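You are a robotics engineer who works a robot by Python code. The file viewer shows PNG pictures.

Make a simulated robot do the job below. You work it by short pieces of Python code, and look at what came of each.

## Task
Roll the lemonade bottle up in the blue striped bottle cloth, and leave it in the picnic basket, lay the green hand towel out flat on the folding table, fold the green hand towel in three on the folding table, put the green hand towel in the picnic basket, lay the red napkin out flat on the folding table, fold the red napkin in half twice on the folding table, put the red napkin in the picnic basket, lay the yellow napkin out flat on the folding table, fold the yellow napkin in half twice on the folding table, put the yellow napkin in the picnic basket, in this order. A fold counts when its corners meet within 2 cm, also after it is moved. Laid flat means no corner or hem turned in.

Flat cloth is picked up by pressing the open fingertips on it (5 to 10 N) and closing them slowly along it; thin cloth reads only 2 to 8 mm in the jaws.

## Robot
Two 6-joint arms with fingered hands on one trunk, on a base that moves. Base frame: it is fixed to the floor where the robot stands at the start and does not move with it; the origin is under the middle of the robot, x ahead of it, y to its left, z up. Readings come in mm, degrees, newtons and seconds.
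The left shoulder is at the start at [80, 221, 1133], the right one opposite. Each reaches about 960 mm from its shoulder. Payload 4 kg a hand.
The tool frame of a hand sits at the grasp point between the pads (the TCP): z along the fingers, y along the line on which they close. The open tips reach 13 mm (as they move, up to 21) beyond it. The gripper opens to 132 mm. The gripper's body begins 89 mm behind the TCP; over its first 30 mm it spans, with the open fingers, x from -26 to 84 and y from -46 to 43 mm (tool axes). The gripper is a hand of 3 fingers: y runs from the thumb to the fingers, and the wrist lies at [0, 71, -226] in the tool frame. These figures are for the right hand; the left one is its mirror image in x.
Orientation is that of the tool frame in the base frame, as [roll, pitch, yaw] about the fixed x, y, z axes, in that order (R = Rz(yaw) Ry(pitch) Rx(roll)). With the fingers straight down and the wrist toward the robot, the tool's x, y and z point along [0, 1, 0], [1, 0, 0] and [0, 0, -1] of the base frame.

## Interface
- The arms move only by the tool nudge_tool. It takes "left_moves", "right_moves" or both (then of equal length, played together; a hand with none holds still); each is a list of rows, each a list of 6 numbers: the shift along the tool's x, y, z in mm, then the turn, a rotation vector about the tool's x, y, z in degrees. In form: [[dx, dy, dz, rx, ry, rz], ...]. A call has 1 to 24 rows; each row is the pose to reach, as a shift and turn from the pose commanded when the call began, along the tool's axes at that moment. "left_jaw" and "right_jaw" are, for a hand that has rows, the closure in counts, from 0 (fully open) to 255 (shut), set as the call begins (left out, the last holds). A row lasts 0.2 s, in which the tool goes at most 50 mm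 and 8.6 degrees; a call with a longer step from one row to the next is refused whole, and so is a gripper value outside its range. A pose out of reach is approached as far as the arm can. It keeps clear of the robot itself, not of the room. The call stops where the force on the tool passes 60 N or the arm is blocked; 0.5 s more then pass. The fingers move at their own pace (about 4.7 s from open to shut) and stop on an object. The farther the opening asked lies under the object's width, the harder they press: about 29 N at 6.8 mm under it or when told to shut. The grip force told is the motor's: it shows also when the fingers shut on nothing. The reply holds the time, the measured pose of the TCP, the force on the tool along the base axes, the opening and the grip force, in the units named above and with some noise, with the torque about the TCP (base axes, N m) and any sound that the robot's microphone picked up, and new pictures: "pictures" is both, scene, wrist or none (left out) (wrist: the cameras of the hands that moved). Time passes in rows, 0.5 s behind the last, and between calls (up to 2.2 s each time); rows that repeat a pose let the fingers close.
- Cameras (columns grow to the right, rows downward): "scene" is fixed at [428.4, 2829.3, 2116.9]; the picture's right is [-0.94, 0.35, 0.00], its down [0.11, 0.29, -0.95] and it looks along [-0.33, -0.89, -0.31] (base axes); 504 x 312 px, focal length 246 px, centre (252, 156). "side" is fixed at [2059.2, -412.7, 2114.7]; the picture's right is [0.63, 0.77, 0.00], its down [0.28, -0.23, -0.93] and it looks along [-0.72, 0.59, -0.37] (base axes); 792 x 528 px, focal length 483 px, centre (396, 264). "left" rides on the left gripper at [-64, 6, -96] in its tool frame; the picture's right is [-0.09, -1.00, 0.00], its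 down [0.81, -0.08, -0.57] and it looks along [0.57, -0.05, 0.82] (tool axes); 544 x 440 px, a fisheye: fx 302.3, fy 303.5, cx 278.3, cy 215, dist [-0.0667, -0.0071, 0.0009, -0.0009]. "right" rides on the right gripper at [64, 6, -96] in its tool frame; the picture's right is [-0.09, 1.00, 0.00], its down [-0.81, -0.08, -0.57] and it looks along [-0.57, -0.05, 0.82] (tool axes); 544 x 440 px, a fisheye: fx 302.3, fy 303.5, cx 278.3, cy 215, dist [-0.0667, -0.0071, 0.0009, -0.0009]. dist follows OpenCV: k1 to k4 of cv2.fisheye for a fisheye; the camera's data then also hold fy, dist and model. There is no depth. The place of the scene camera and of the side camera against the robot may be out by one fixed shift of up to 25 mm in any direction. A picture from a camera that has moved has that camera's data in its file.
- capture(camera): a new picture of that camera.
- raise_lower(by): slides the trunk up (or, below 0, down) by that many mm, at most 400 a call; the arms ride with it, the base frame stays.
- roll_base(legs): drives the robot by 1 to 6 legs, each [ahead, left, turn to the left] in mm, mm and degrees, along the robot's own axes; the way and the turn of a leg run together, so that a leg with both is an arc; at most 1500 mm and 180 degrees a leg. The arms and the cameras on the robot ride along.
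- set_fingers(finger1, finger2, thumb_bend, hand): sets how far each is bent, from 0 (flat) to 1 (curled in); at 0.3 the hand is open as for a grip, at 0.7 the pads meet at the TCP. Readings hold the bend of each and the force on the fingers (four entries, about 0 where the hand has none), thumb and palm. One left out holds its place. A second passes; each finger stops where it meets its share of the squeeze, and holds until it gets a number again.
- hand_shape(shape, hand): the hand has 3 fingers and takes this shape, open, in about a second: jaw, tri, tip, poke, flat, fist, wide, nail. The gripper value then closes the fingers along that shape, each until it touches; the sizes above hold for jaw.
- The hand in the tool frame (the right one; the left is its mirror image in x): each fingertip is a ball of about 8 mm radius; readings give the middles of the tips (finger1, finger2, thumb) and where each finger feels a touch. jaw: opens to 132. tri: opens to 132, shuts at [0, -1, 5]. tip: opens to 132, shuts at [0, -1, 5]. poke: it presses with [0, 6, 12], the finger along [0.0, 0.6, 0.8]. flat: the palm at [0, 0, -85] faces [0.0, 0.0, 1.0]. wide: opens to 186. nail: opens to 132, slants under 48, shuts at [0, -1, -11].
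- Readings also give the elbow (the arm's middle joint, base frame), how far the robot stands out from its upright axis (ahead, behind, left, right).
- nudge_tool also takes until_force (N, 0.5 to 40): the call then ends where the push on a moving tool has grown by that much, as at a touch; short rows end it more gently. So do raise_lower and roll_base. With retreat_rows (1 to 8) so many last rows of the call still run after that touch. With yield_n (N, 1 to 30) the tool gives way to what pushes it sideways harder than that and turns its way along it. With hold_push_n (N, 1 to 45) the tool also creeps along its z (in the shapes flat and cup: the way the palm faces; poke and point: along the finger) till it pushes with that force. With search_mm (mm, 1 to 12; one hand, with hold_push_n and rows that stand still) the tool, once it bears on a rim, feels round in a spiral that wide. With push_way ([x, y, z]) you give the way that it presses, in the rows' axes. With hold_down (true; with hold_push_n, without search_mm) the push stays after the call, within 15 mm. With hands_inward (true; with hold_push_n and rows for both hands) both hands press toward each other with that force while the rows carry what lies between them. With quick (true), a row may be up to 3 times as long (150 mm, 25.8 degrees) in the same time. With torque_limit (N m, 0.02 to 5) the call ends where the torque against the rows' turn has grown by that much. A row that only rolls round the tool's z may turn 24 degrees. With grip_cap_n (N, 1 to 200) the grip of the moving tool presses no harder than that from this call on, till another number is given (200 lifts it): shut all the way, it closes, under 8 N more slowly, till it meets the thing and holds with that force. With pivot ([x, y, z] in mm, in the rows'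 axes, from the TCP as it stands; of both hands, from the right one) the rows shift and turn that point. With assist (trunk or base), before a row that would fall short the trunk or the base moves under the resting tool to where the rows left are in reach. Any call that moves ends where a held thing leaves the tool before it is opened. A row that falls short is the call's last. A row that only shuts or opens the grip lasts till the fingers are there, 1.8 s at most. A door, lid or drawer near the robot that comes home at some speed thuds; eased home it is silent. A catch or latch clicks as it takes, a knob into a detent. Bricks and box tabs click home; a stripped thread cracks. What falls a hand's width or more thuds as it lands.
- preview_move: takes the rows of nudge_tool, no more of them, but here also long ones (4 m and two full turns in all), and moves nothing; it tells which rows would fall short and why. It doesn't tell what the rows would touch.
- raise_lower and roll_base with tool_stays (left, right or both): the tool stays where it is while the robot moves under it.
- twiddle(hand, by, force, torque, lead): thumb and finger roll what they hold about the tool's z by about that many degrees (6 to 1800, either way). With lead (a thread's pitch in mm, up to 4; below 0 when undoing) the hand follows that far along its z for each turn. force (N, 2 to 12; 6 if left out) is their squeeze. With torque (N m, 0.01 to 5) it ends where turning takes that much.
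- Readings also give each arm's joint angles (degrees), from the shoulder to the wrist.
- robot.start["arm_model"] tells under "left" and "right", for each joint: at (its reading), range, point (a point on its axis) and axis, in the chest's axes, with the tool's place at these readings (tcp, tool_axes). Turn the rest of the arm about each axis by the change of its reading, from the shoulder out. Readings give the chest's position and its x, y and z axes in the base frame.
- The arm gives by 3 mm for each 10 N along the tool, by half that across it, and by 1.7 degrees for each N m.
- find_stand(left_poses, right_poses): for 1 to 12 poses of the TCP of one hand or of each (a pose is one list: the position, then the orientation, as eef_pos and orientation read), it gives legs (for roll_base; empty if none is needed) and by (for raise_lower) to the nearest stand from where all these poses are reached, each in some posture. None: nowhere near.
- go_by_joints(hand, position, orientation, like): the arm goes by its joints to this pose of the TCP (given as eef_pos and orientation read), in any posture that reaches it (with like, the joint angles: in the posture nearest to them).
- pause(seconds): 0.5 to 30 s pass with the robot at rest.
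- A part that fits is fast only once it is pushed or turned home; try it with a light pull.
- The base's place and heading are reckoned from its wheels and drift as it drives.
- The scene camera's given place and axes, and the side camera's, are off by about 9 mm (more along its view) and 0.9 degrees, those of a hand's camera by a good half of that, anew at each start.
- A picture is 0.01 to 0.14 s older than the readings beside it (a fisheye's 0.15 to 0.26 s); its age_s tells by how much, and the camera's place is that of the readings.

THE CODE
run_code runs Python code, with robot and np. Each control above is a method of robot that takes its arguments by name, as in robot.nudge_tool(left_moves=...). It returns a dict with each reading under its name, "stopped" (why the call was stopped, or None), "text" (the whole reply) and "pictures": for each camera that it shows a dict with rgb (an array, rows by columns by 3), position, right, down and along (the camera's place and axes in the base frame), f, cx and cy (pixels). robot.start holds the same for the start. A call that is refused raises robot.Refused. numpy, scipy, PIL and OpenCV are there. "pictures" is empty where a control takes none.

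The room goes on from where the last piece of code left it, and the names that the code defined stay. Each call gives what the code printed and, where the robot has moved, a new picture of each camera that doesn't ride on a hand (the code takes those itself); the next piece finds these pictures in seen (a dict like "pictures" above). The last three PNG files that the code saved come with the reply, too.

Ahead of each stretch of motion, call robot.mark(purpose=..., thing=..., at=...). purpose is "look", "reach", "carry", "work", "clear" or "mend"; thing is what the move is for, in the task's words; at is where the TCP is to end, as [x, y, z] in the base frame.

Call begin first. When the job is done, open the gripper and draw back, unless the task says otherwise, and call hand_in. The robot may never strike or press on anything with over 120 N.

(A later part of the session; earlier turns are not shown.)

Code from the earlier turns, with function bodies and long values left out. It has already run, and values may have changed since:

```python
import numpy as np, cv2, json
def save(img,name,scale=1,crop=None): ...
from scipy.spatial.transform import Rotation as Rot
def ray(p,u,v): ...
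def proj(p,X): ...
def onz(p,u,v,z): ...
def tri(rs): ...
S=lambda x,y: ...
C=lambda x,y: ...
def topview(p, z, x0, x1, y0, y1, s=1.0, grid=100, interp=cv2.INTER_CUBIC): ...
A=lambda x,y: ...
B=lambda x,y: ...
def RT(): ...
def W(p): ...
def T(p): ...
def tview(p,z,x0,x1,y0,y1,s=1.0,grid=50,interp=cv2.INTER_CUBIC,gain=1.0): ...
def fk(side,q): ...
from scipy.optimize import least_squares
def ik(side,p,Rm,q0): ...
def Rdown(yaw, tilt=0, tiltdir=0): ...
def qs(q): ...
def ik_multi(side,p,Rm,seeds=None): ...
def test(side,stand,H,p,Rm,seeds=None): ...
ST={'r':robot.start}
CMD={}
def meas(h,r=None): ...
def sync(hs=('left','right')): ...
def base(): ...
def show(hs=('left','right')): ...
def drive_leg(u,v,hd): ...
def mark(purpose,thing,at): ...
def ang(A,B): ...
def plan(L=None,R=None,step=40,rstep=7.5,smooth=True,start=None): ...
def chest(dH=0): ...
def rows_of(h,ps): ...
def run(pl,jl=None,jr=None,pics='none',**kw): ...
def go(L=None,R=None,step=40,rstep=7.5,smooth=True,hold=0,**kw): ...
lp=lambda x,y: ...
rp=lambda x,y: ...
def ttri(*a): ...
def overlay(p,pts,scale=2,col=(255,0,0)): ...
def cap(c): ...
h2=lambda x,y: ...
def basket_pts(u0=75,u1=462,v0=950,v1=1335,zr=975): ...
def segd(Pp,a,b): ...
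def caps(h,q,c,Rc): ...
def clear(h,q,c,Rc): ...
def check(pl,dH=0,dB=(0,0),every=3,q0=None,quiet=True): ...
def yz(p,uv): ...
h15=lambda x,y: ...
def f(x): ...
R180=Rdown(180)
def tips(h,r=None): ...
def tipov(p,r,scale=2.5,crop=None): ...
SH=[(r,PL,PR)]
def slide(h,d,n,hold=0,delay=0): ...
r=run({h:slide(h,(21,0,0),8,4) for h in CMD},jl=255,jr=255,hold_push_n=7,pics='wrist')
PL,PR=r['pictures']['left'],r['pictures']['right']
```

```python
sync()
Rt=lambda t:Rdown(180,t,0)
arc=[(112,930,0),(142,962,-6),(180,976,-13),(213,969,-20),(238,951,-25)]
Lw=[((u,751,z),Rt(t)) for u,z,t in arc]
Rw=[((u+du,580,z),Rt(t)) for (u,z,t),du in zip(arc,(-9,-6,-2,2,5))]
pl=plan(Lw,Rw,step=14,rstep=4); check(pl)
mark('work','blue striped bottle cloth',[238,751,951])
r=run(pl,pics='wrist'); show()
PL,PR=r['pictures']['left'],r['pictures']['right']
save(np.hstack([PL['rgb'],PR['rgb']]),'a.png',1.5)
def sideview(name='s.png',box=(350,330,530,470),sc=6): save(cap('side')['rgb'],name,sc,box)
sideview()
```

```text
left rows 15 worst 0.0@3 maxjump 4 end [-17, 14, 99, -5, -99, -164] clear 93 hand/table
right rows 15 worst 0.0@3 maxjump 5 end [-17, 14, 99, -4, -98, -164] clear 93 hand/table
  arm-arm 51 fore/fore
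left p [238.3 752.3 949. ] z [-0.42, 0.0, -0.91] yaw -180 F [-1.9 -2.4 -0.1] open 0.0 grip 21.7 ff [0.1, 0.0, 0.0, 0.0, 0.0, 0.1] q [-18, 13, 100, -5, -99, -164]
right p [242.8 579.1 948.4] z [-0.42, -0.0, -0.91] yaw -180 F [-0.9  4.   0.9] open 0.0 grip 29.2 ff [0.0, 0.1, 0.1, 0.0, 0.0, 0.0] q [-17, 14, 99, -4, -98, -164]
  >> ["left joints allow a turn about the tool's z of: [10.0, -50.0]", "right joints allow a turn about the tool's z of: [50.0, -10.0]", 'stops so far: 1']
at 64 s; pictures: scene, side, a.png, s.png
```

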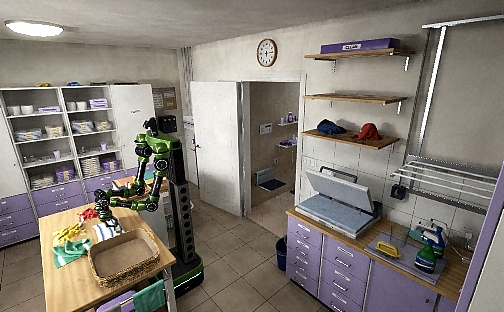

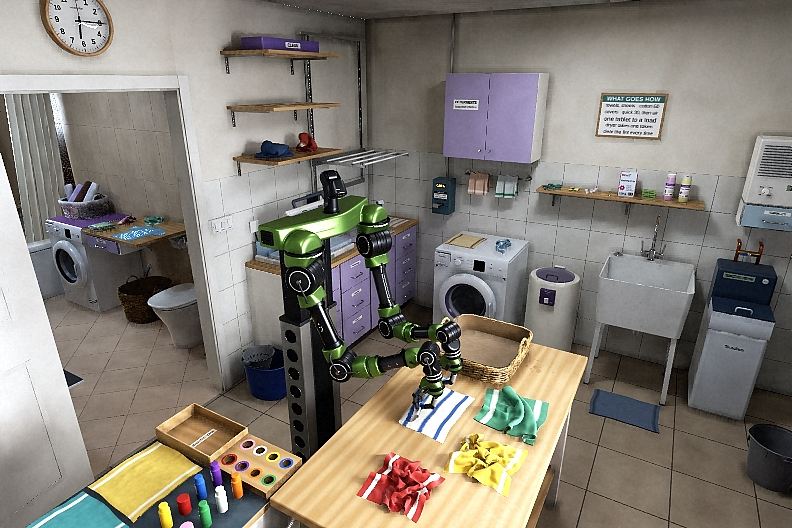

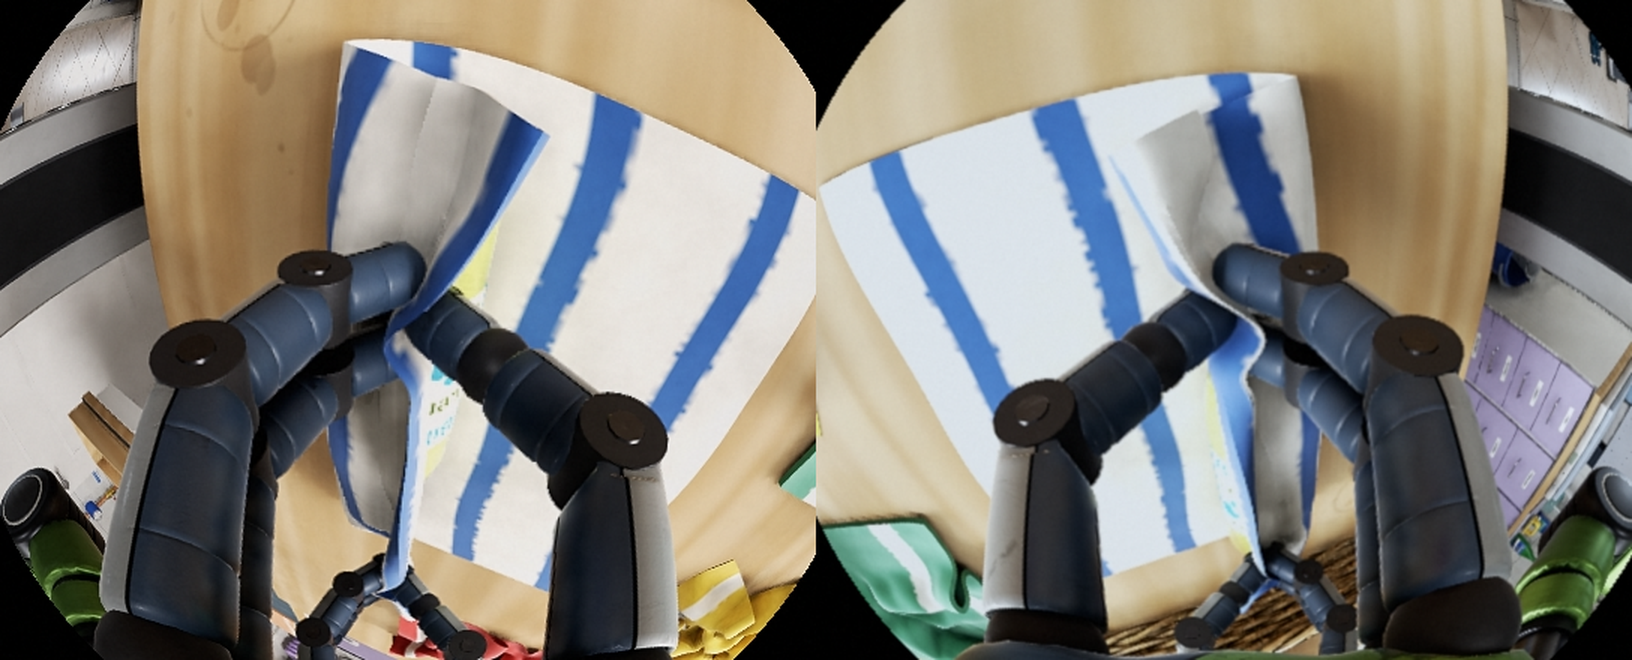

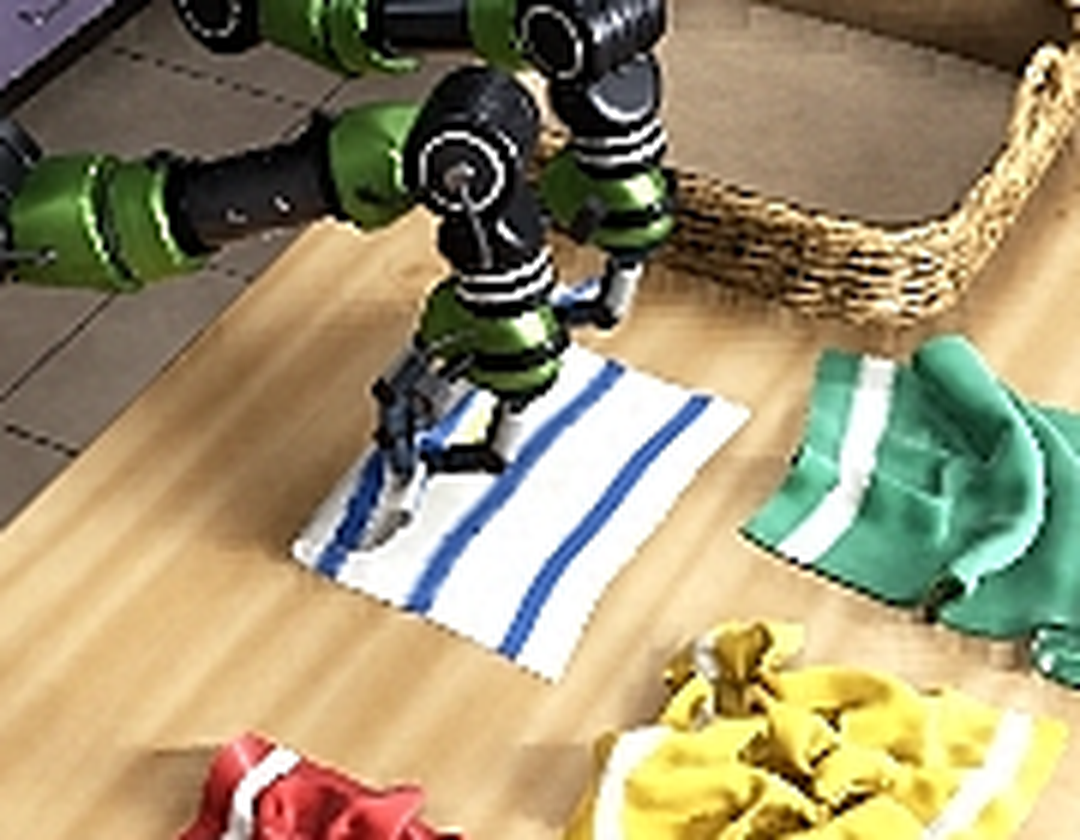

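```python
mark('work','blue striped bottle cloth',[250,750,943])
go([((250,750,943),Rt(-32))],[((254,581,943),Rt(-32))],step=7,rstep=4)
mark('clear','blue striped bottle cloth',[290,750,975])
Lw=[((270,750,936),Rt(-30)),((288,750,945),Rt(-22)),((285,750,985),Rt(-5))]
Rw=[((274,581,936),Rt(-30)),((292,581,945),Rt(-22)),((285,581,985),Rt(-5))]
pl=plan(Lw,Rw,step=[3.2,7,14],rstep=5); check(pl)
r=run(pl,jl=170,jr=170,pics='wrist'); show()
def wr(r=None,name='a.png',sc=1.5):
    global PL,PR
    ps=(r or {}).get('pictures',{})
    PL=ps.get('left') or cap('left'); PR=ps.get('right') or cap('right')
    save(np.hstack([PL['rgb'],PR['rgb']]),name,sc)
wr(); sideview()
```

```text
left rows 13 worst 0.0@5 maxjump 5 end [-19, 10, 110, -11, -86, -163] clear 99 elbow/basket
right rows 13 worst 0.0@11 maxjump 6 end [-19, 10, 110, -11, -86, -164] clear 105 hand/table
  arm-arm 49 fore/fore
left p [285.3 751.4 982.4] z [-0.09, 0.01, -1.0] yaw -180 F [-1.1 -0.4 -0.3] open 43.8 grip 0.0 ff [0.0, 0.0, 0.1, 0.0, 0.0, 0.1] q [-19, 10, 110, -11, -86, -164]
right p [285.4 580.1 982.3] z [-0.09, -0.0, -1.0] yaw 180 F [ 0.1  0.1 -0.5] open 45.0 grip 0.0 ff [0.1, 0.0, 0.1, 0.0, 0.1, 0.1] q [-19, 10, 110, -11, -86, -164]
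  >> ["left joints allow a turn about the tool's z of: [0.0, -60.0]", "right joints allow a turn about the tool's z of: [70.0, 0.0]", 'stops so far: 1']
at 68 s; pictures: scene, side, a.png, s.png
```

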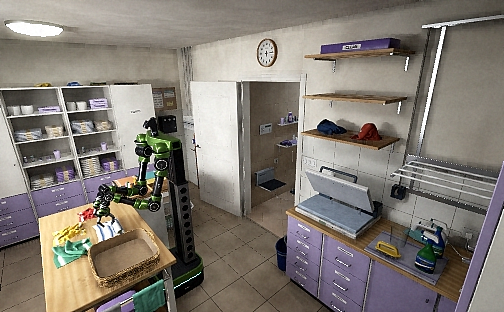

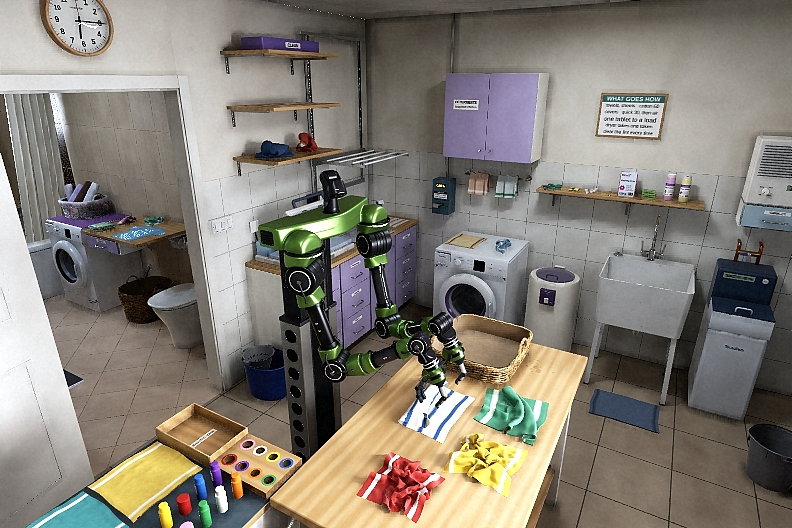

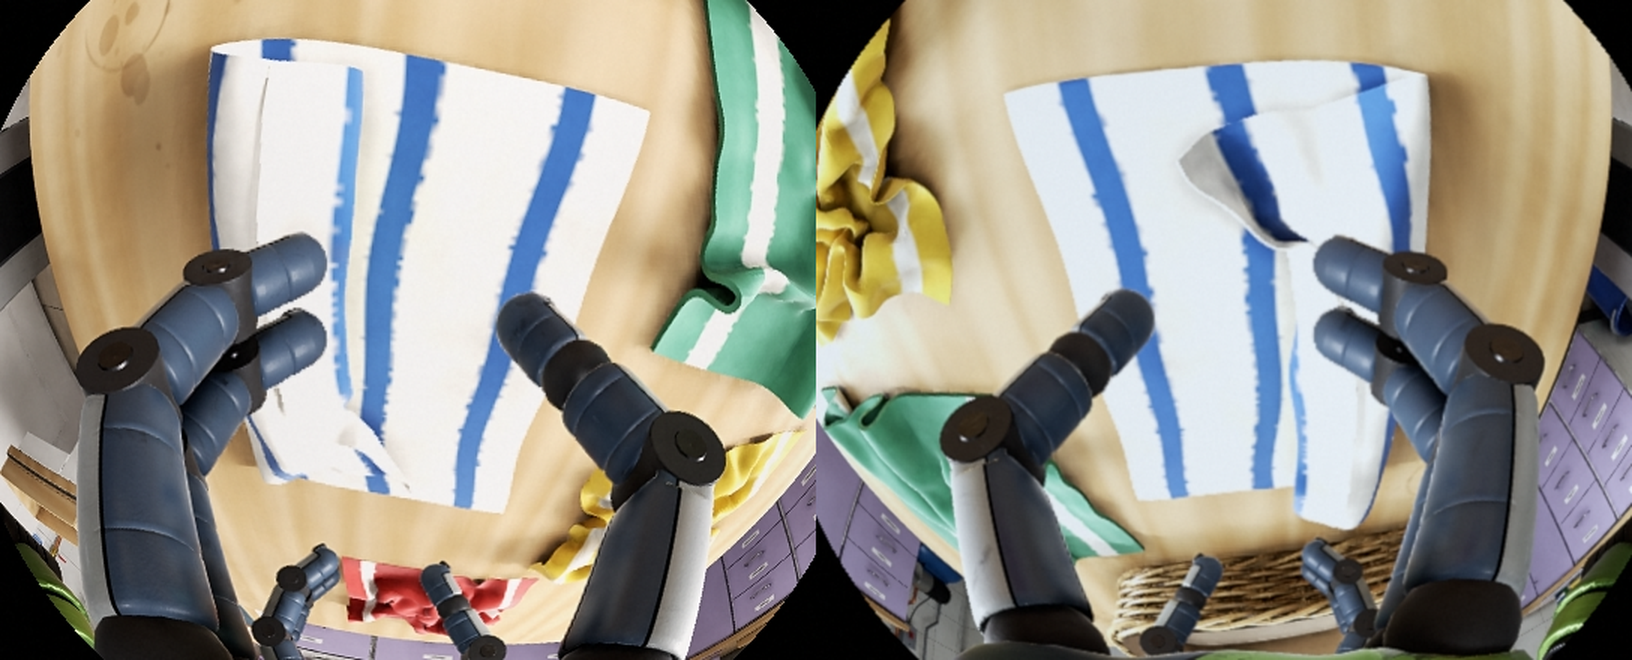

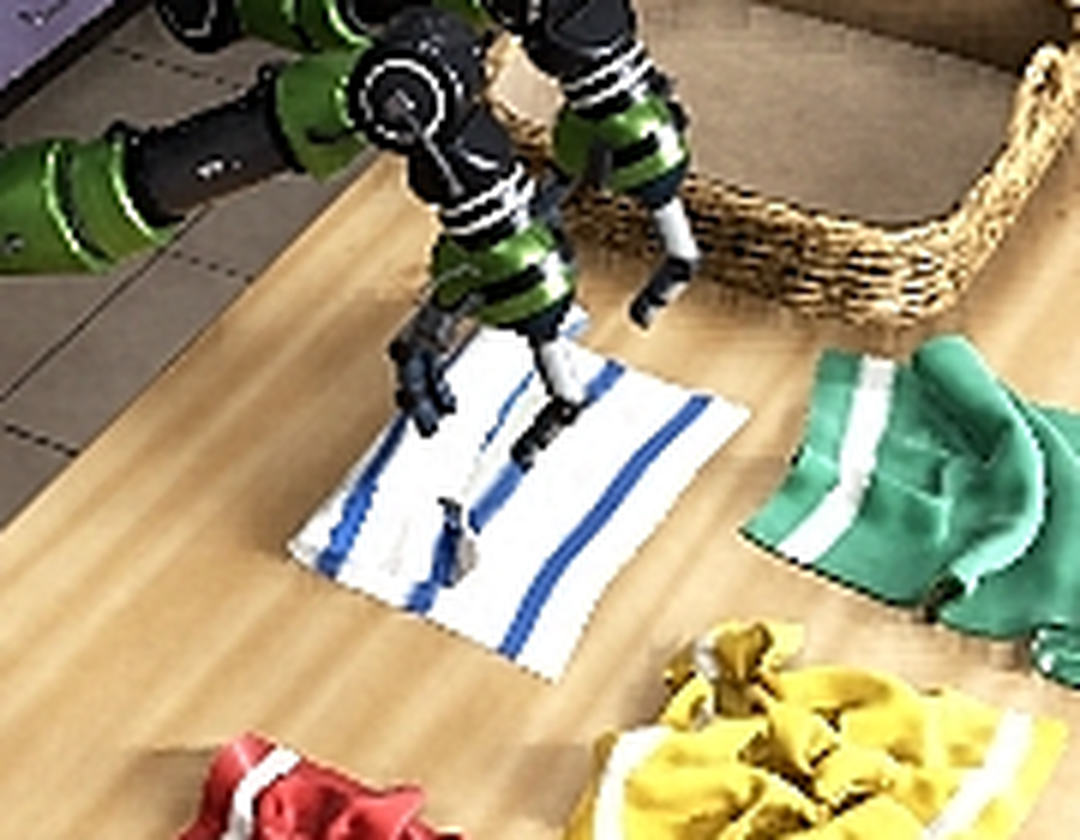

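```python
r0,L0,R0=SH[0]; r1,L1,R1=SH[1]
cL=lambda x,y:((x+250)/3-0.5,(y+300)/3-0.5); cR=lambda x,y:((x+300)/3-0.5,(y+300)/3-0.5)
wl=lambda x,y:(x/1.5-0.5,y/1.5-0.5); wrr=lambda x,y:((x-816)/1.5-0.5,y/1.5-0.5)
def fix(p,c):
    Rc=np.stack([p['right'],p['down'],p['along']],1); U,_,Vt=np.linalg.svd(Rc); Rc=U@Vt
    Rn=Rc@Rot.from_rotvec(np.radians(c[3:])).as_matrix()
    q=dict(p); q['position']=np.array(p['position'])+Rc@c[:3]; q['right'],q['down'],q['along']=Rn.T; return q
tl,tr=tips('left',r0),tips('right',r0)
known=[('left',L0,tl[0],cL(340,222)),('left',L0,tl[1],cL(346,372)),('left',L0,tl[2],cL(806,341)),('left',L0,tr[2],cL(583,859)),('left',L0,tr[1],cL(360,824)),
       ('right',R0,tr[0],cR(755,225)),('right',R0,tr[1],cR(752,365)),('right',R0,tr[2],cR(312,332)),('right',R0,tl[2],cR(442,843)),('right',R0,tl[1],cR(662,815))]
free=[[('left',L0,wl(314,55)),('right',R0,wrr(1297,551)),('left',L1,wl(276,60))],
      [('left',L0,wl(335,557)),('right',R0,wrr(1279,64)),('right',R1,wrr(1304,69)),('left',L1,wl(326,590))],
      [('left',PL,wl(649,110)),('right',PR,wrr(1139,499))],
      [('left',PL,wl(504,513)),('right',PR,wrr(1004,94))]]
def f(x):
    cs={'left':x[:6],'right':x[6:12]}; out=[]
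    for h,p,X,uv in known: out+=list((proj(fix(p,cs[h]),W(X))-uv)/2.0)
    for i,obs in enumerate(free):
        X=x[12+3*i:15+3*i]
        for h,p,uv in obs: out+=list((proj(fix(p,cs[h]),W(X))-uv)/1.0)
        out.append((X[2]-884)/1.5)
    out+=list(x[:3]/3)+list(x[3:6]/0.6)+list(x[6:9]/3)+list(x[9:12]/0.6)
    return out
s=least_squares(f,np.r_[np.zeros(12),41,815,884,41,517,884,378,815,884,378,515,884])
print(np.round(s.x[:12],2).tolist(),s.x[12:].reshape(-1,3)); print(np.round(s.fun,1))
CAL={'left':s.x[:6],'right':s.x[6:12]}
cap0=cap
def cap(c):
    p=cap0(c); return fix(p,CAL[c]) if c in CAL else p
def wr(name='a.png',sc=1.5):
    global PL,PR
    PL=cap('left'); PR=cap('right'); save(np.hstack([PL['rgb'],PR['rgb']]),name,sc)
PL,PR=fix(PL,CAL['left']),fix(PR,CAL['right'])
print('apex left end',ttri((PL,wl(362,68)),(PR,wrr(1296,515))))
print('back fold L',T(onz(PL,*wl(211,50),895)),'back fold R',T(onz(PR,*wrr(1427,75),895)))
for px in[(208,160),(212,240),(355,150),(348,260),(350,380)]:
    o,d=yz(PL,wl(*px)); X=o+d*(910.5-o[2])/d[2]; sec=np.hypot(d[0],d[2])/abs(d[2]); print(px,X,'centre if tangent',X[0]+29*sec,X[0]-29*sec)
```

```text
[0.9, -1.73, 0.38, -0.25, 0.74, -0.88, 0.62, -2.6, -5.32, -0.62, -0.14, -0.33] [[ 40.4 816.  883. ]
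 [ 45.9 514.3 883.1]
 [375.  813.5 882.9]
 [375.3 510.6 883.5]]
[-0.4 -1.  -1.  -0.4  0.3  0.8  0.2 -0.1 -0.4 -0.5 -0.2 -0.5 -0.4  0.2
 -1.  -0.5 -0.1 -1.   0.3 -0.8 -0.2  0.4  0.3  0.7  0.3 -0.2 -0.6  0.5
 -0.  -0.1  0.3  0.8 -0.2  1.5  0.4 -0.6 -0.1  0.2  0.   0.7 -0.7 -0.6
  0.  -0.4  0.2 -0.4  0.3 -0.6  0.1 -0.4  1.2 -1.5  0.2 -0.9 -1.8 -1.
 -0.2 -0.6]
apex left end (array([254.3, 808.3, 915.6]), array([0.1, 0.1]))
back fold L [179.3 817.8 895. ] back fold R [185.1 522.9 895. ]
(208, 160) [188.2 768.  910.5] centre if tangent 222.0104492808273 154.43239778364693
(212, 240) [187.7 729.4 910.5] centre if tangent 221.54971815964038 153.8811069008274
(355, 150) [253.6 775.1 910.5] centre if tangent 283.20104641433846 223.98751563372892
(348, 260) [253.5 727.2 910.5] centre if tangent 283.14998311189635 223.932739479825
(350, 380) [256.4 659.8 910.5] centre if tangent 285.93258582213844 226.90936052748998
at 68 s; pictures: none, as the robot has not moved
```

```python
Rs=Rt(8); TIP=np.array([0,39,5.])
def stroke(c,ph0=-58,ph1=38,zc=909.5,Rr=28.,v=700,n=14,inter=1.5):
    pts=[]
    for ph in np.linspace(ph0,ph1,n):
        th=np.radians(ph-ph0)*(Rr+8)/Rr; rho=Rr+8-inter*np.clip((ph-ph0)/30,0,1)
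        pts.append(np.array([c+Rr*th+rho*np.sin(np.radians(ph)),v,zc+rho*np.cos(np.radians(ph))]))
    return [(p-Rs@TIP,Rs) for p in pts], c+Rr*th
sp,c1=stroke(222); print(c1,sp[0][0],sp[-1][0])
mark('reach','lemonade bottle',sp[0][0])
Lw=[((235,715,975),Rs),(sp[0][0]+[-8,0,14],Rs),(sp[0][0]+[-2,0,1.5],Rs)]
Rw=[((290,510,980),R180),((295,470,975),R180),((295,462,972),R180)]
pl=plan(Lw,Rw,step=[30,20,9]); check(pl)
r=run(pl,jl=135); show(); print(r['left_fingertips'])
mark('work','lemonade bottle',sp[-1][0])
r=run({'left':sp[:8]}); show(['left']); wr()
```

```text
282.318578948924 [229.4 700.  939. ] [341.5 700.  947.1]
left rows 6 worst 0.0@0 maxjump 6 end [-33, -4, 115, -26, -70, -147] clear 124 hand/table
right rows 6 worst 23.8@5 maxjump 4 end [-5, 4, 114, -6, -78, -172] clear 121 elbow/table
  arm-arm 69 fore/fore
left p [222.9 702.4 955.5] z [0.14, 0.01, -0.99] yaw -180 F [ 0.  -0.8  0.4] open 61.4 grip 0.0 ff [0.0, 0.1, 0.0, 0.1, 0.1, 0.1] q [-34, -4, 118, -26, -73, -148]
right p [290.8 496.2 976.2] z [0.0, -0.0, -1.0] yaw 179 F [ 0.5  0.1 -0.8] open 45.0 grip 0.0 ff [0.0, 0.0, 0.0, 0.0, 0.0, 0.1] q [-8, 4, 114, -6, -79, -172]
  >> ['right hand out of reach, approached as far as the arm can: row 4 (row 4: joint 6 at its end (1 is at the shoulder); short by 23.0 mm and 1.0 degrees)', "left joints allow a turn about the tool's z of: [20.0, -70.0]", "right joints allow a turn about the tool's z of: [80.0, 0.0]", 'stops so far: 1']
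[[-12.3, 38.2, 5.7], [12.1, 39.1, 4.5], [0.0, -40.3, 4.1]]
left p [283.8 702.9 969. ] z [0.14, 0.01, -0.99] yaw -180 F [-0.3 -1.   0. ] open 61.4 grip 0.1 ff [0.1, 0.0, 0.0, 0.1, 0.0, 0.0] q [-28, 4, 111, -22, -73, -153]
  >> ["left joints allow a turn about the tool's z of: [10.0, -80.0]", 'stops so far: 1']
at 71 s; pictures: scene, side, a.png
```

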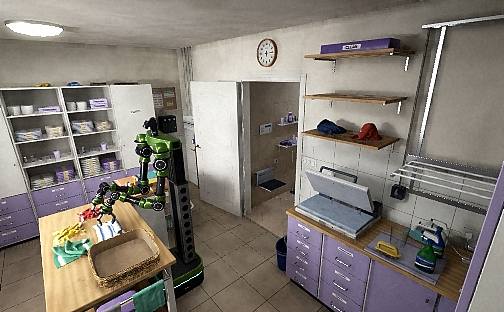

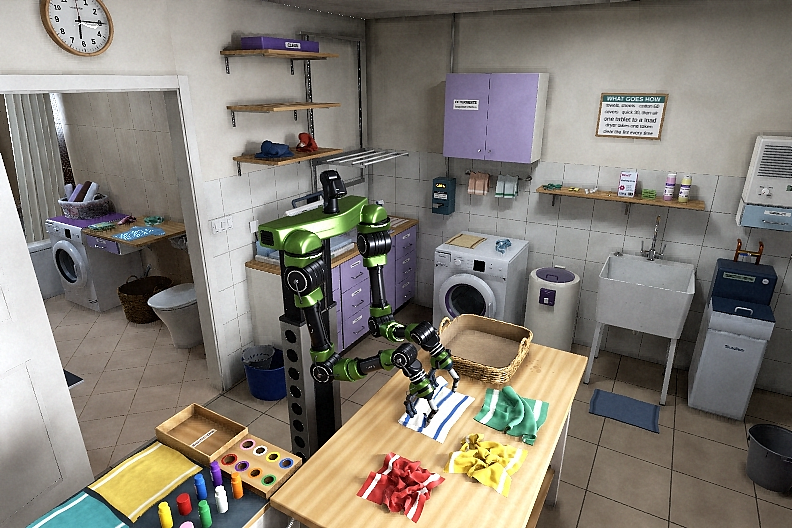

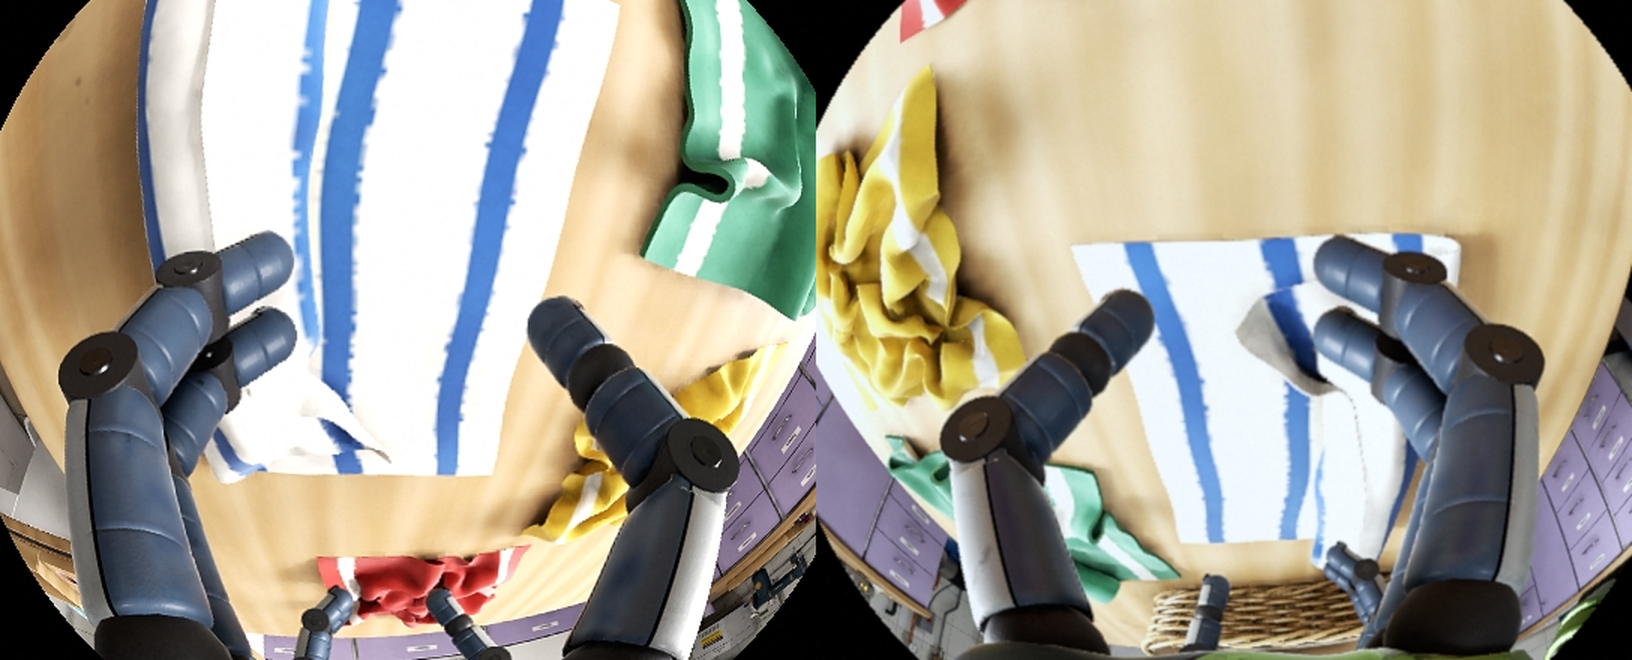

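```python
sync()
import io,contextlib
def safe(pl,minclear=12,**kw):
    b=io.StringIO()
    with contextlib.redirect_stdout(b): check(pl,**kw)
    t=b.getvalue(); print(t,end='')
    for l in t.split('\n'):
        w=l.split()
        if 'worst' in w:
            if float(w[w.index('worst')+1].split('@')[0])>2.5 or float(w[w.index('clear')+1])<minclear or float(w[w.index('maxjump')+1])>28: raise RuntimeError('plan not ok')
        if 'arm-arm' in w and float(w[1])<0: raise RuntimeError('arms too close')
    return pl
def run(pl,jl=None,jr=None,pics='none',**kw):
    N=len(next(iter(pl.values()))); nch=int(np.ceil(N/24)); cut=np.round(np.linspace(0,N,nch+1)).astype(int)
    for k in range(nch):
        a={h+'_moves':rows_of(h,ps[cut[k]:cut[k+1]]) for h,ps in pl.items()}
        if k==0:
            if jl is not None: a['left_jaw']=int(jl)
            if jr is not None: a['right_jaw']=int(jr)
        r=robot.nudge_tool(**a,**kw); ST['r']=r
        for h,ps in pl.items(): CMD[h]=ps[cut[k+1]-1]
        short='out of reach' in r['text'] or 'short by' in r['text']
        if r['stopped'] or short:
            sync(list(pl))
            if short or 'until_force' not in kw:
                show(); raise RuntimeError('call ended early')
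            break
    return r
def go(L=None,R=None,step=40,rstep=7.5,smooth=True,hold=0,minclear=12,**kw):
    pl=plan(L,R,step,rstep,smooth)
    for h in pl: pl[h]=pl[h]+[pl[h][-1]]*hold
    return run(safe(pl,minclear),**kw)
mark('mend','lemonade bottle',sp[0][0])
go([((235,700,968),Rs),(sp[0][0]+[-8,0,12],Rs),(sp[0][0]+[-2,0,1.5],Rs)],step=[25,15,8]); show(['left'])
mark('work','lemonade bottle',sp[-1][0])
r=run({'left':sp[:8]}); show(['left']); wr()
```

```text
left rows 5 worst 0.0@0 maxjump 4 end [-33, -4, 115, -25, -70, -147] clear 124 hand/table
  arm-arm 88 fore/fore
left p [227.2 699.8 939.8] z [0.14, -0.01, -0.99] yaw 180 F [-0.1 -1.   0.1] open 61.4 grip 0.1 ff [0.1, 0.0, 0.0, 0.0, 0.0, 0.0] q [-33, -4, 116, -25, -70, -147]
  >> ["left joints allow a turn about the tool's z of: [20.0, -70.0]", 'stops so far: 1']
left p [288.9 699.4 954.5] z [0.14, -0.01, -0.99] yaw 180 F [-0.6 -0.6  2.1] open 61.7 grip 0.0 ff [0.0, 0.0, 0.1, 0.0, 0.0, 0.0] q [-28, 4, 109, -22, -70, -152]
  >> ["left joints allow a turn about the tool's z of: [10.0, -80.0]", 'stops so far: 1']
at 75 s; pictures: scene, side, a.png
```

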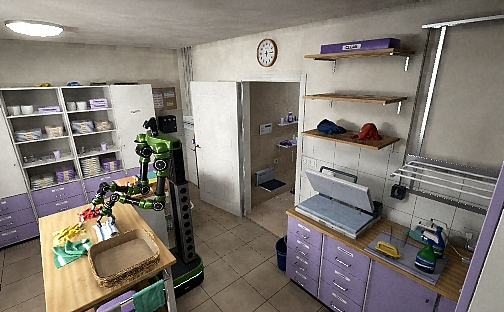

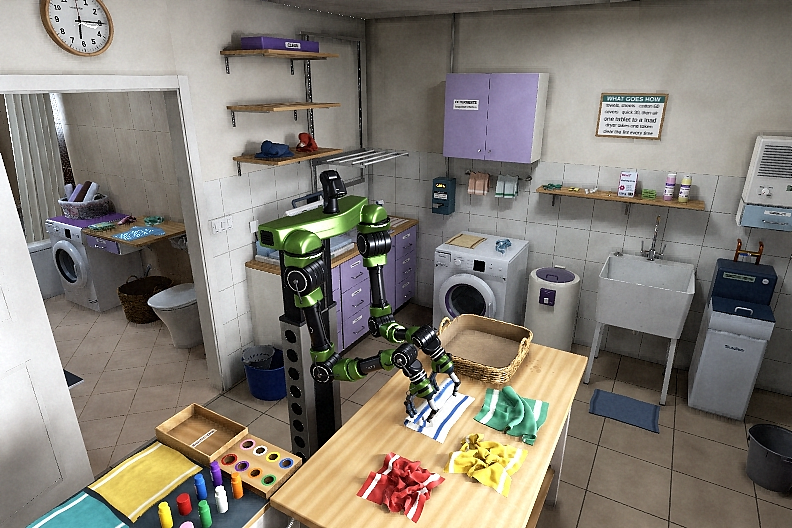

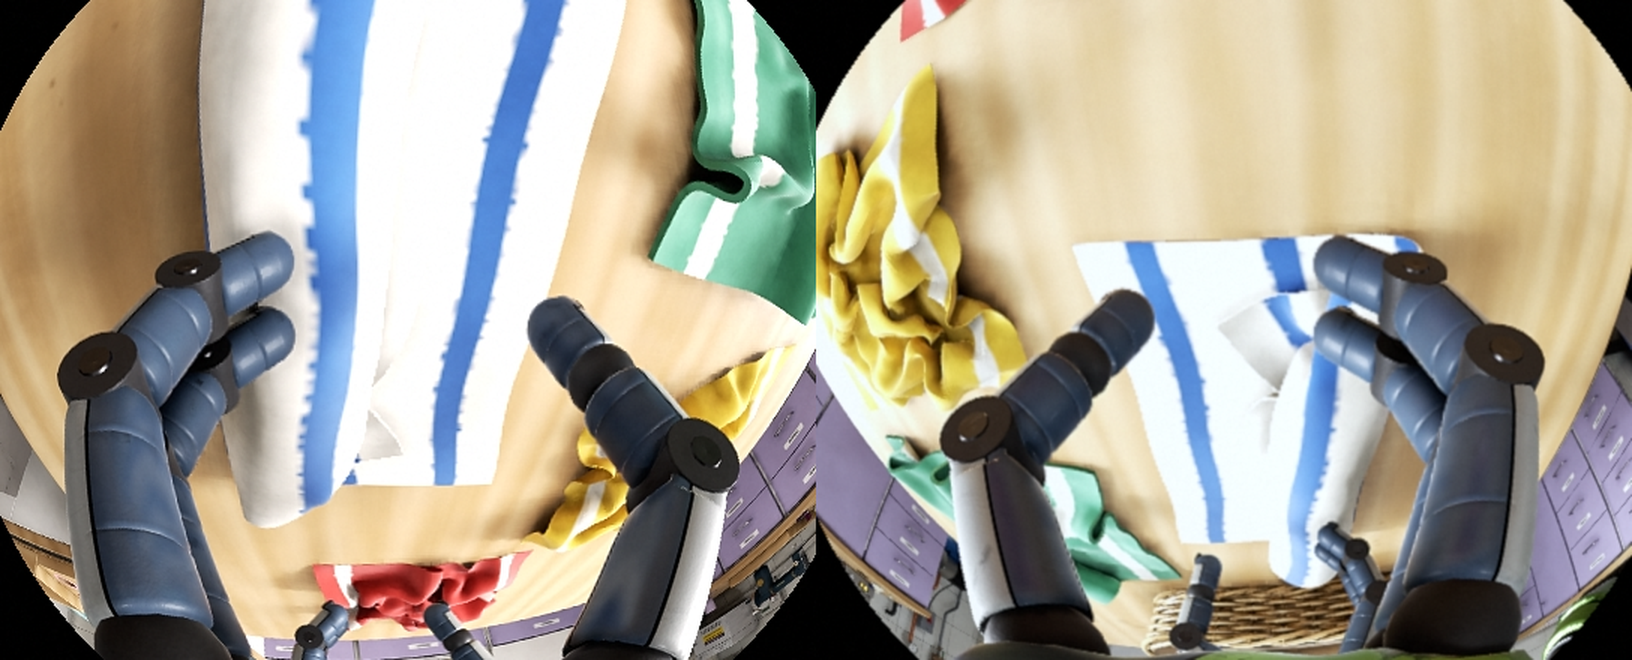

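```python
r=run({'left':[(p+[0,0,-1.0],Rm) for p,Rm in sp[8:]]}); show(['left'])
e=CMD['left'][0]
mark('reach','lemonade bottle',[290,700,955])
go([(e+[0,0,12],Rs),(e+[-25,0,22],Rs),((290,700,962),Rs)],step=[10,22,22]); wr()
```

```text
left p [341.9 699.3 946. ] z [0.14, -0.01, -0.99] yaw 180 F [ 0.1 -0.6  0.4] open 61.6 grip 0.0 ff [0.0, 0.1, 0.0, 0.0, 0.0, 0.0] q [-25, 11, 99, -20, -66, -154]
  >> ["left joints allow a turn about the tool's z of: [10.0, -90.0]", 'stops so far: 1']
left rows 4 worst 0.0@0 maxjump 4 end [-28, 5, 109, -22, -71, -153] clear 120 elbow/basket
  arm-arm 83 fore/fore
at 78 s; pictures: scene, side, a.png
```

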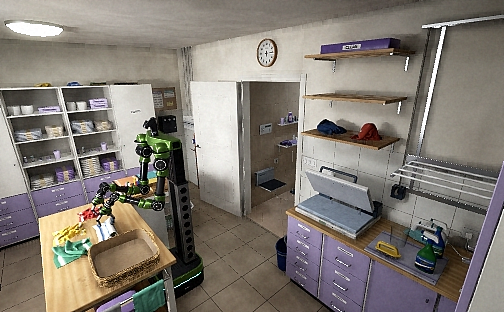

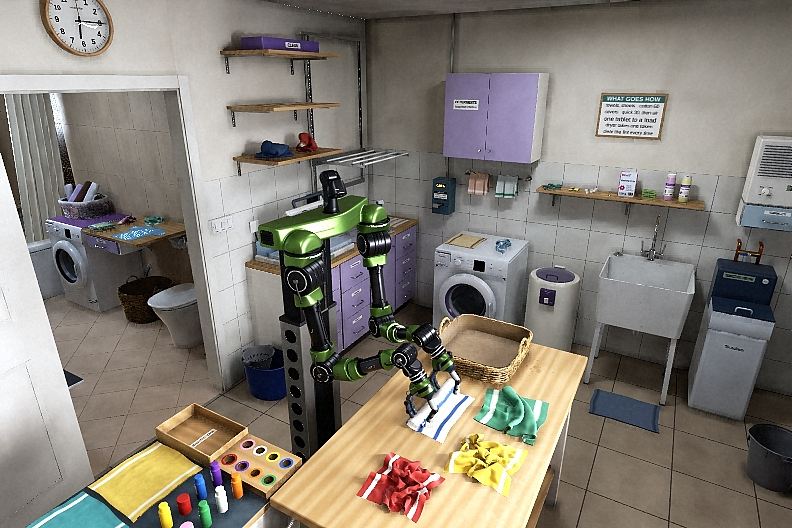

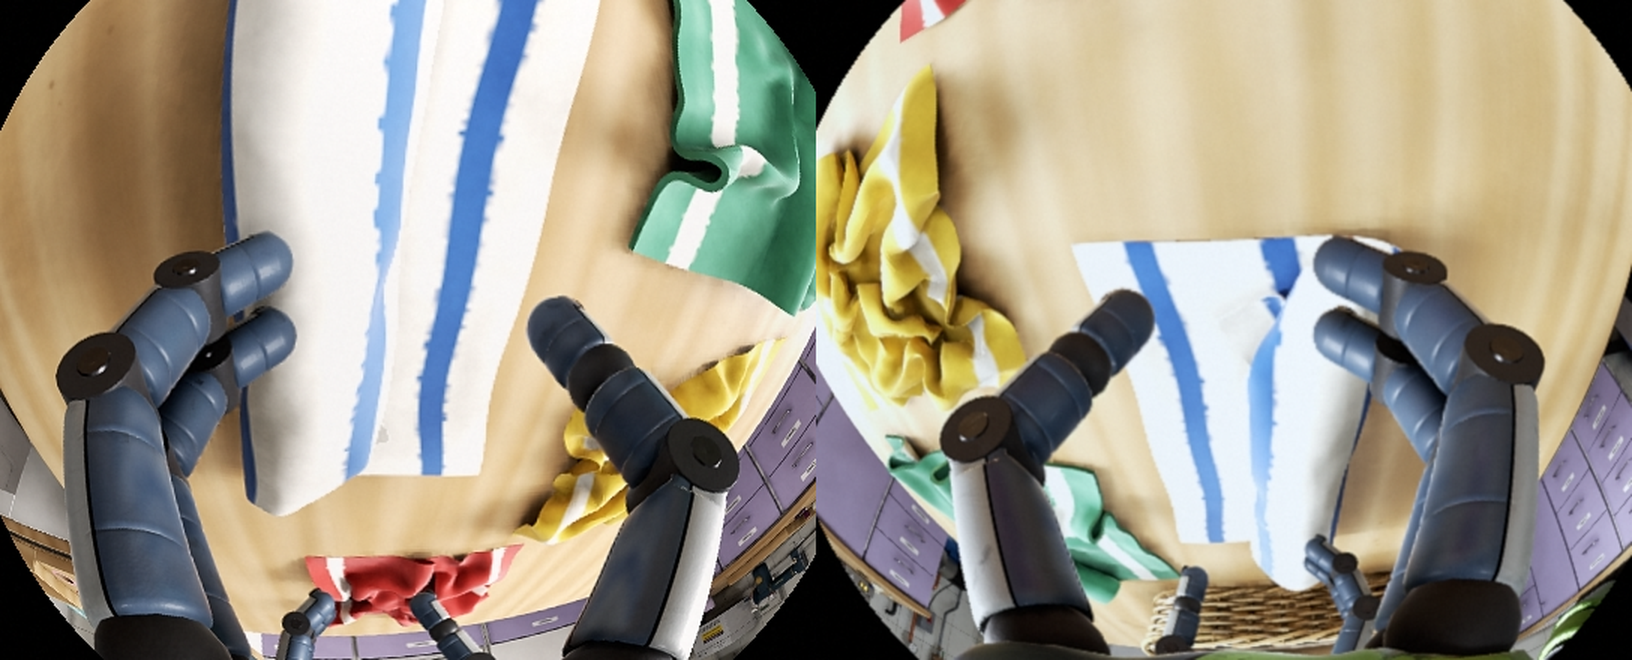

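```python
def tang(p,px,zc=910.,R=28.5):
    o,d=yz(p,px); X=o+d*(zc-o[2])/d[2]; sec=np.hypot(d[0],d[2])/abs(d[2]); return X,round(X[0]+R*sec,1),round(X[0]-R*sec,1)
for px in[(225,60),(224,200),(245,440),(418,60),(400,240),(380,400)]: print(px,tang(PL,wl(*px)))
print('far edge',T(onz(PL,*wl(560,150),883)),T(onz(PL,*wl(481,473),883)),'hem',T(onz(PL,*wl(441,60),884)))
save(np.clip(255*(PL['rgb']/255.)**3,0,255).astype(np.uint8),'a.png',2.4,(80,0,440,400))
save(np.clip(255*(PR['rgb']/255.)**3,0,255).astype(np.uint8),'b.png',3.4,(150,120,430,420))
sideview()
```

```text
(225, 60) (array([230.8, 761.9, 910. ]), np.float64(260.4), np.float64(201.2))
(224, 200) (array([230.4, 712.3, 910. ]), np.float64(260.0), np.float64(200.8))
(245, 440) (array([223.1, 587.4, 910. ]), np.float64(253.1), np.float64(193.1))
(418, 60) (array([292.2, 761.9, 910. ]), np.float64(321.0), np.float64(263.4))
(400, 240) (array([293.1, 697.4, 910. ]), np.float64(322.0), np.float64(264.3))
(380, 400) (array([291.1, 617.7, 910. ]), np.float64(319.8), np.float64(262.3))
far edge [360.4 732.1 883. ] [369.2 513.2 883. ] hem [304.6 762.1 884. ]
at 78 s; pictures: a.png, b.png, s.png
```

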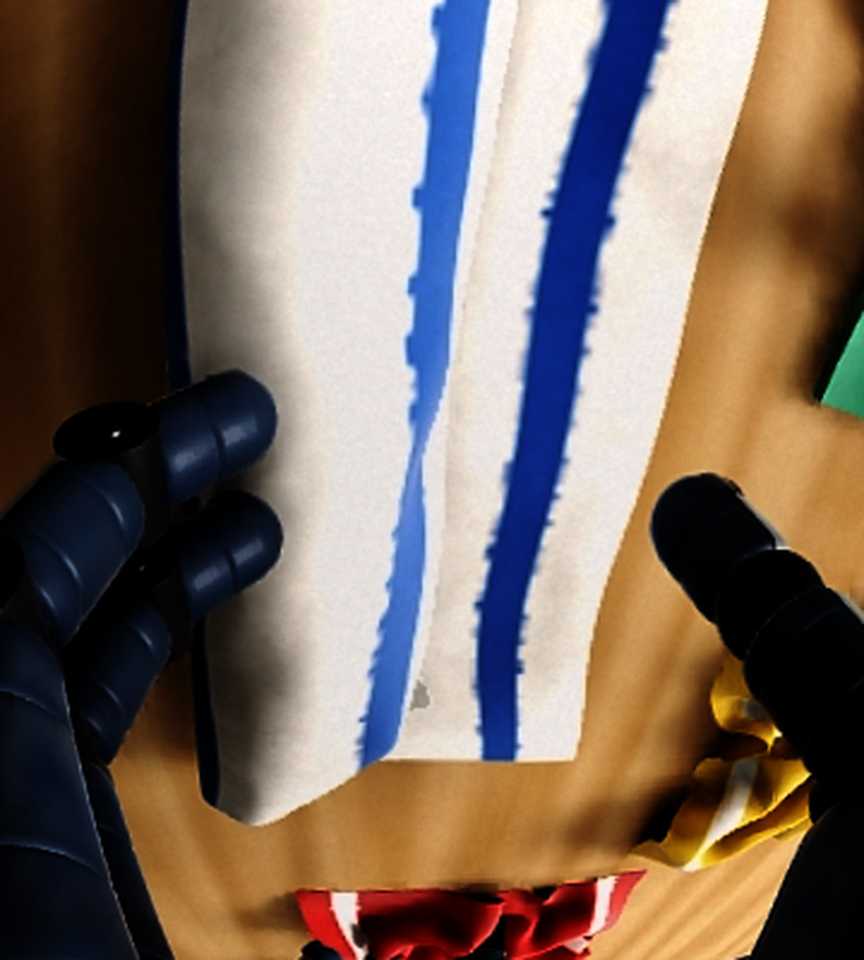

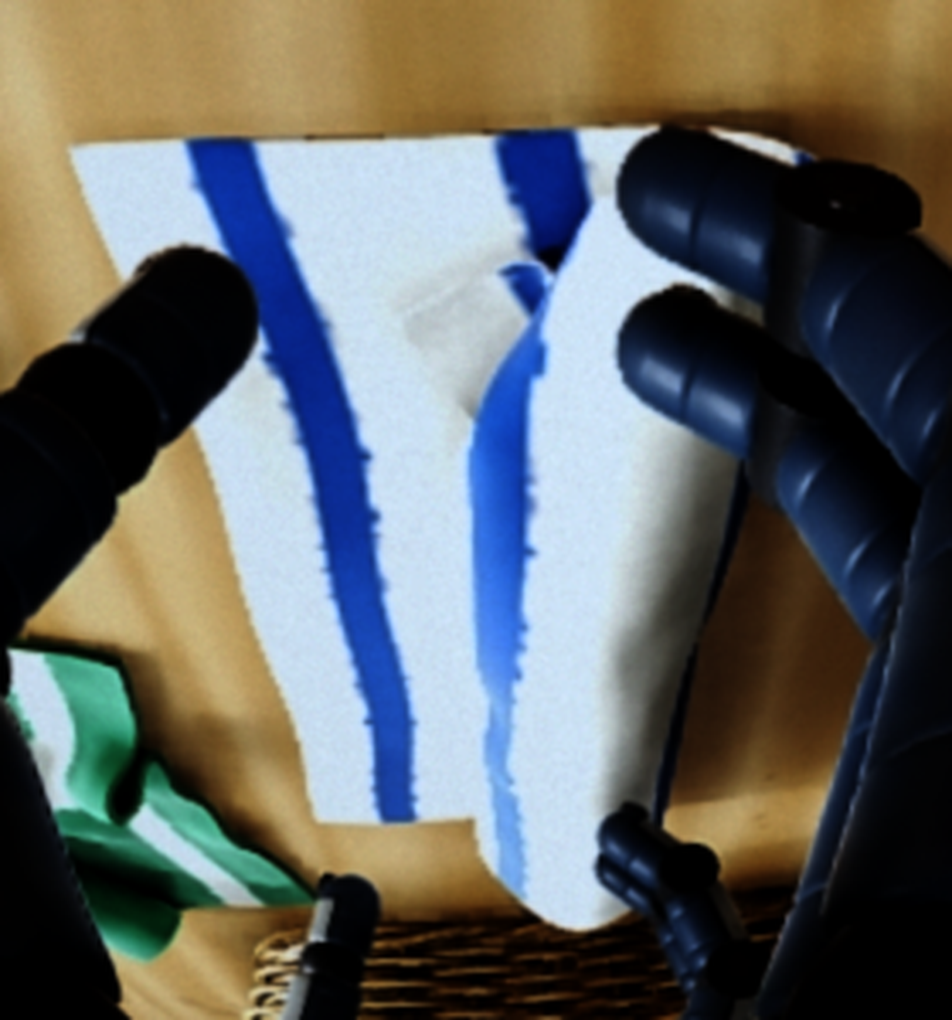

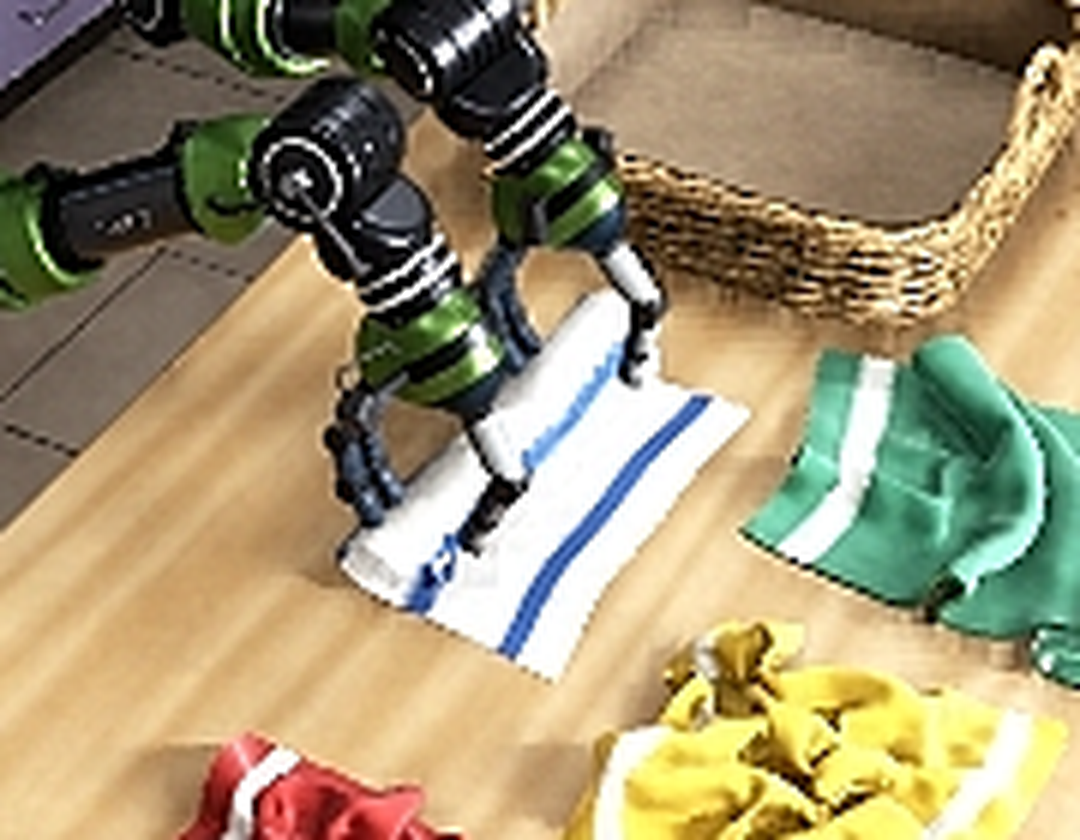

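```python
sp,c1=stroke(262,-68,34,zc=910,inter=3.2,n=15); print(c1)
mark('work','lemonade bottle',sp[-1][0])
pre=plan([(sp[0][0]+[-3,0,20],Rs),(sp[0][0]+[-3,0,2],Rs)],step=[16,10])['left']
r=run(safe({'left':pre+sp[:8]})); show(['left'])
r=run({'left':sp[8:]}); show(['left'])
e=CMD['left'][0]
mark('reach','lemonade bottle',[338,700,960])
go([(e+[0,0,12],Rs),(e+[-25,0,22],Rs),((345,700,964),Rs)],step=[10,22,22]); wr(); sideview()
```

```text
326.0884901332318
left rows 12 worst 0.0@4 maxjump 2 end [-26, 9, 103, -21, -68, -154] clear 118 hand/table
  arm-arm 85 fore/fore
left p [322.1 699.5 951.6] z [0.14, -0.01, -0.99] yaw 180 F [-1.1 -0.3  1.7] open 61.9 grip 0.1 ff [0.0, 0.0, 0.1, 0.0, 0.0, 0.0] q [-26, 8, 103, -20, -68, -154]
  >> ["left joints allow a turn about the tool's z of: [10.0, -80.0]", 'stops so far: 1']
left p [384.  698.4 953.5] z [0.13, -0.01, -0.99] yaw 180 F [ 1.8 -1.4 12.2] open 59.5 grip 0.0 ff [0.0, 0.0, 0.0, 0.0, 0.1, 0.0] q [-23, 17, 92, -18, -64, -156]
  >> ["left joints allow a turn about the tool's z of: [10.0, -100.0]", 'stops so far: 1']
left rows 4 worst 0.0@3 maxjump 4 end [-25, 12, 100, -20, -68, -155] clear 113 elbow/basket
  arm-arm 85 fore/fore
at 85 s; pictures: scene, side, a.png, s.png
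```

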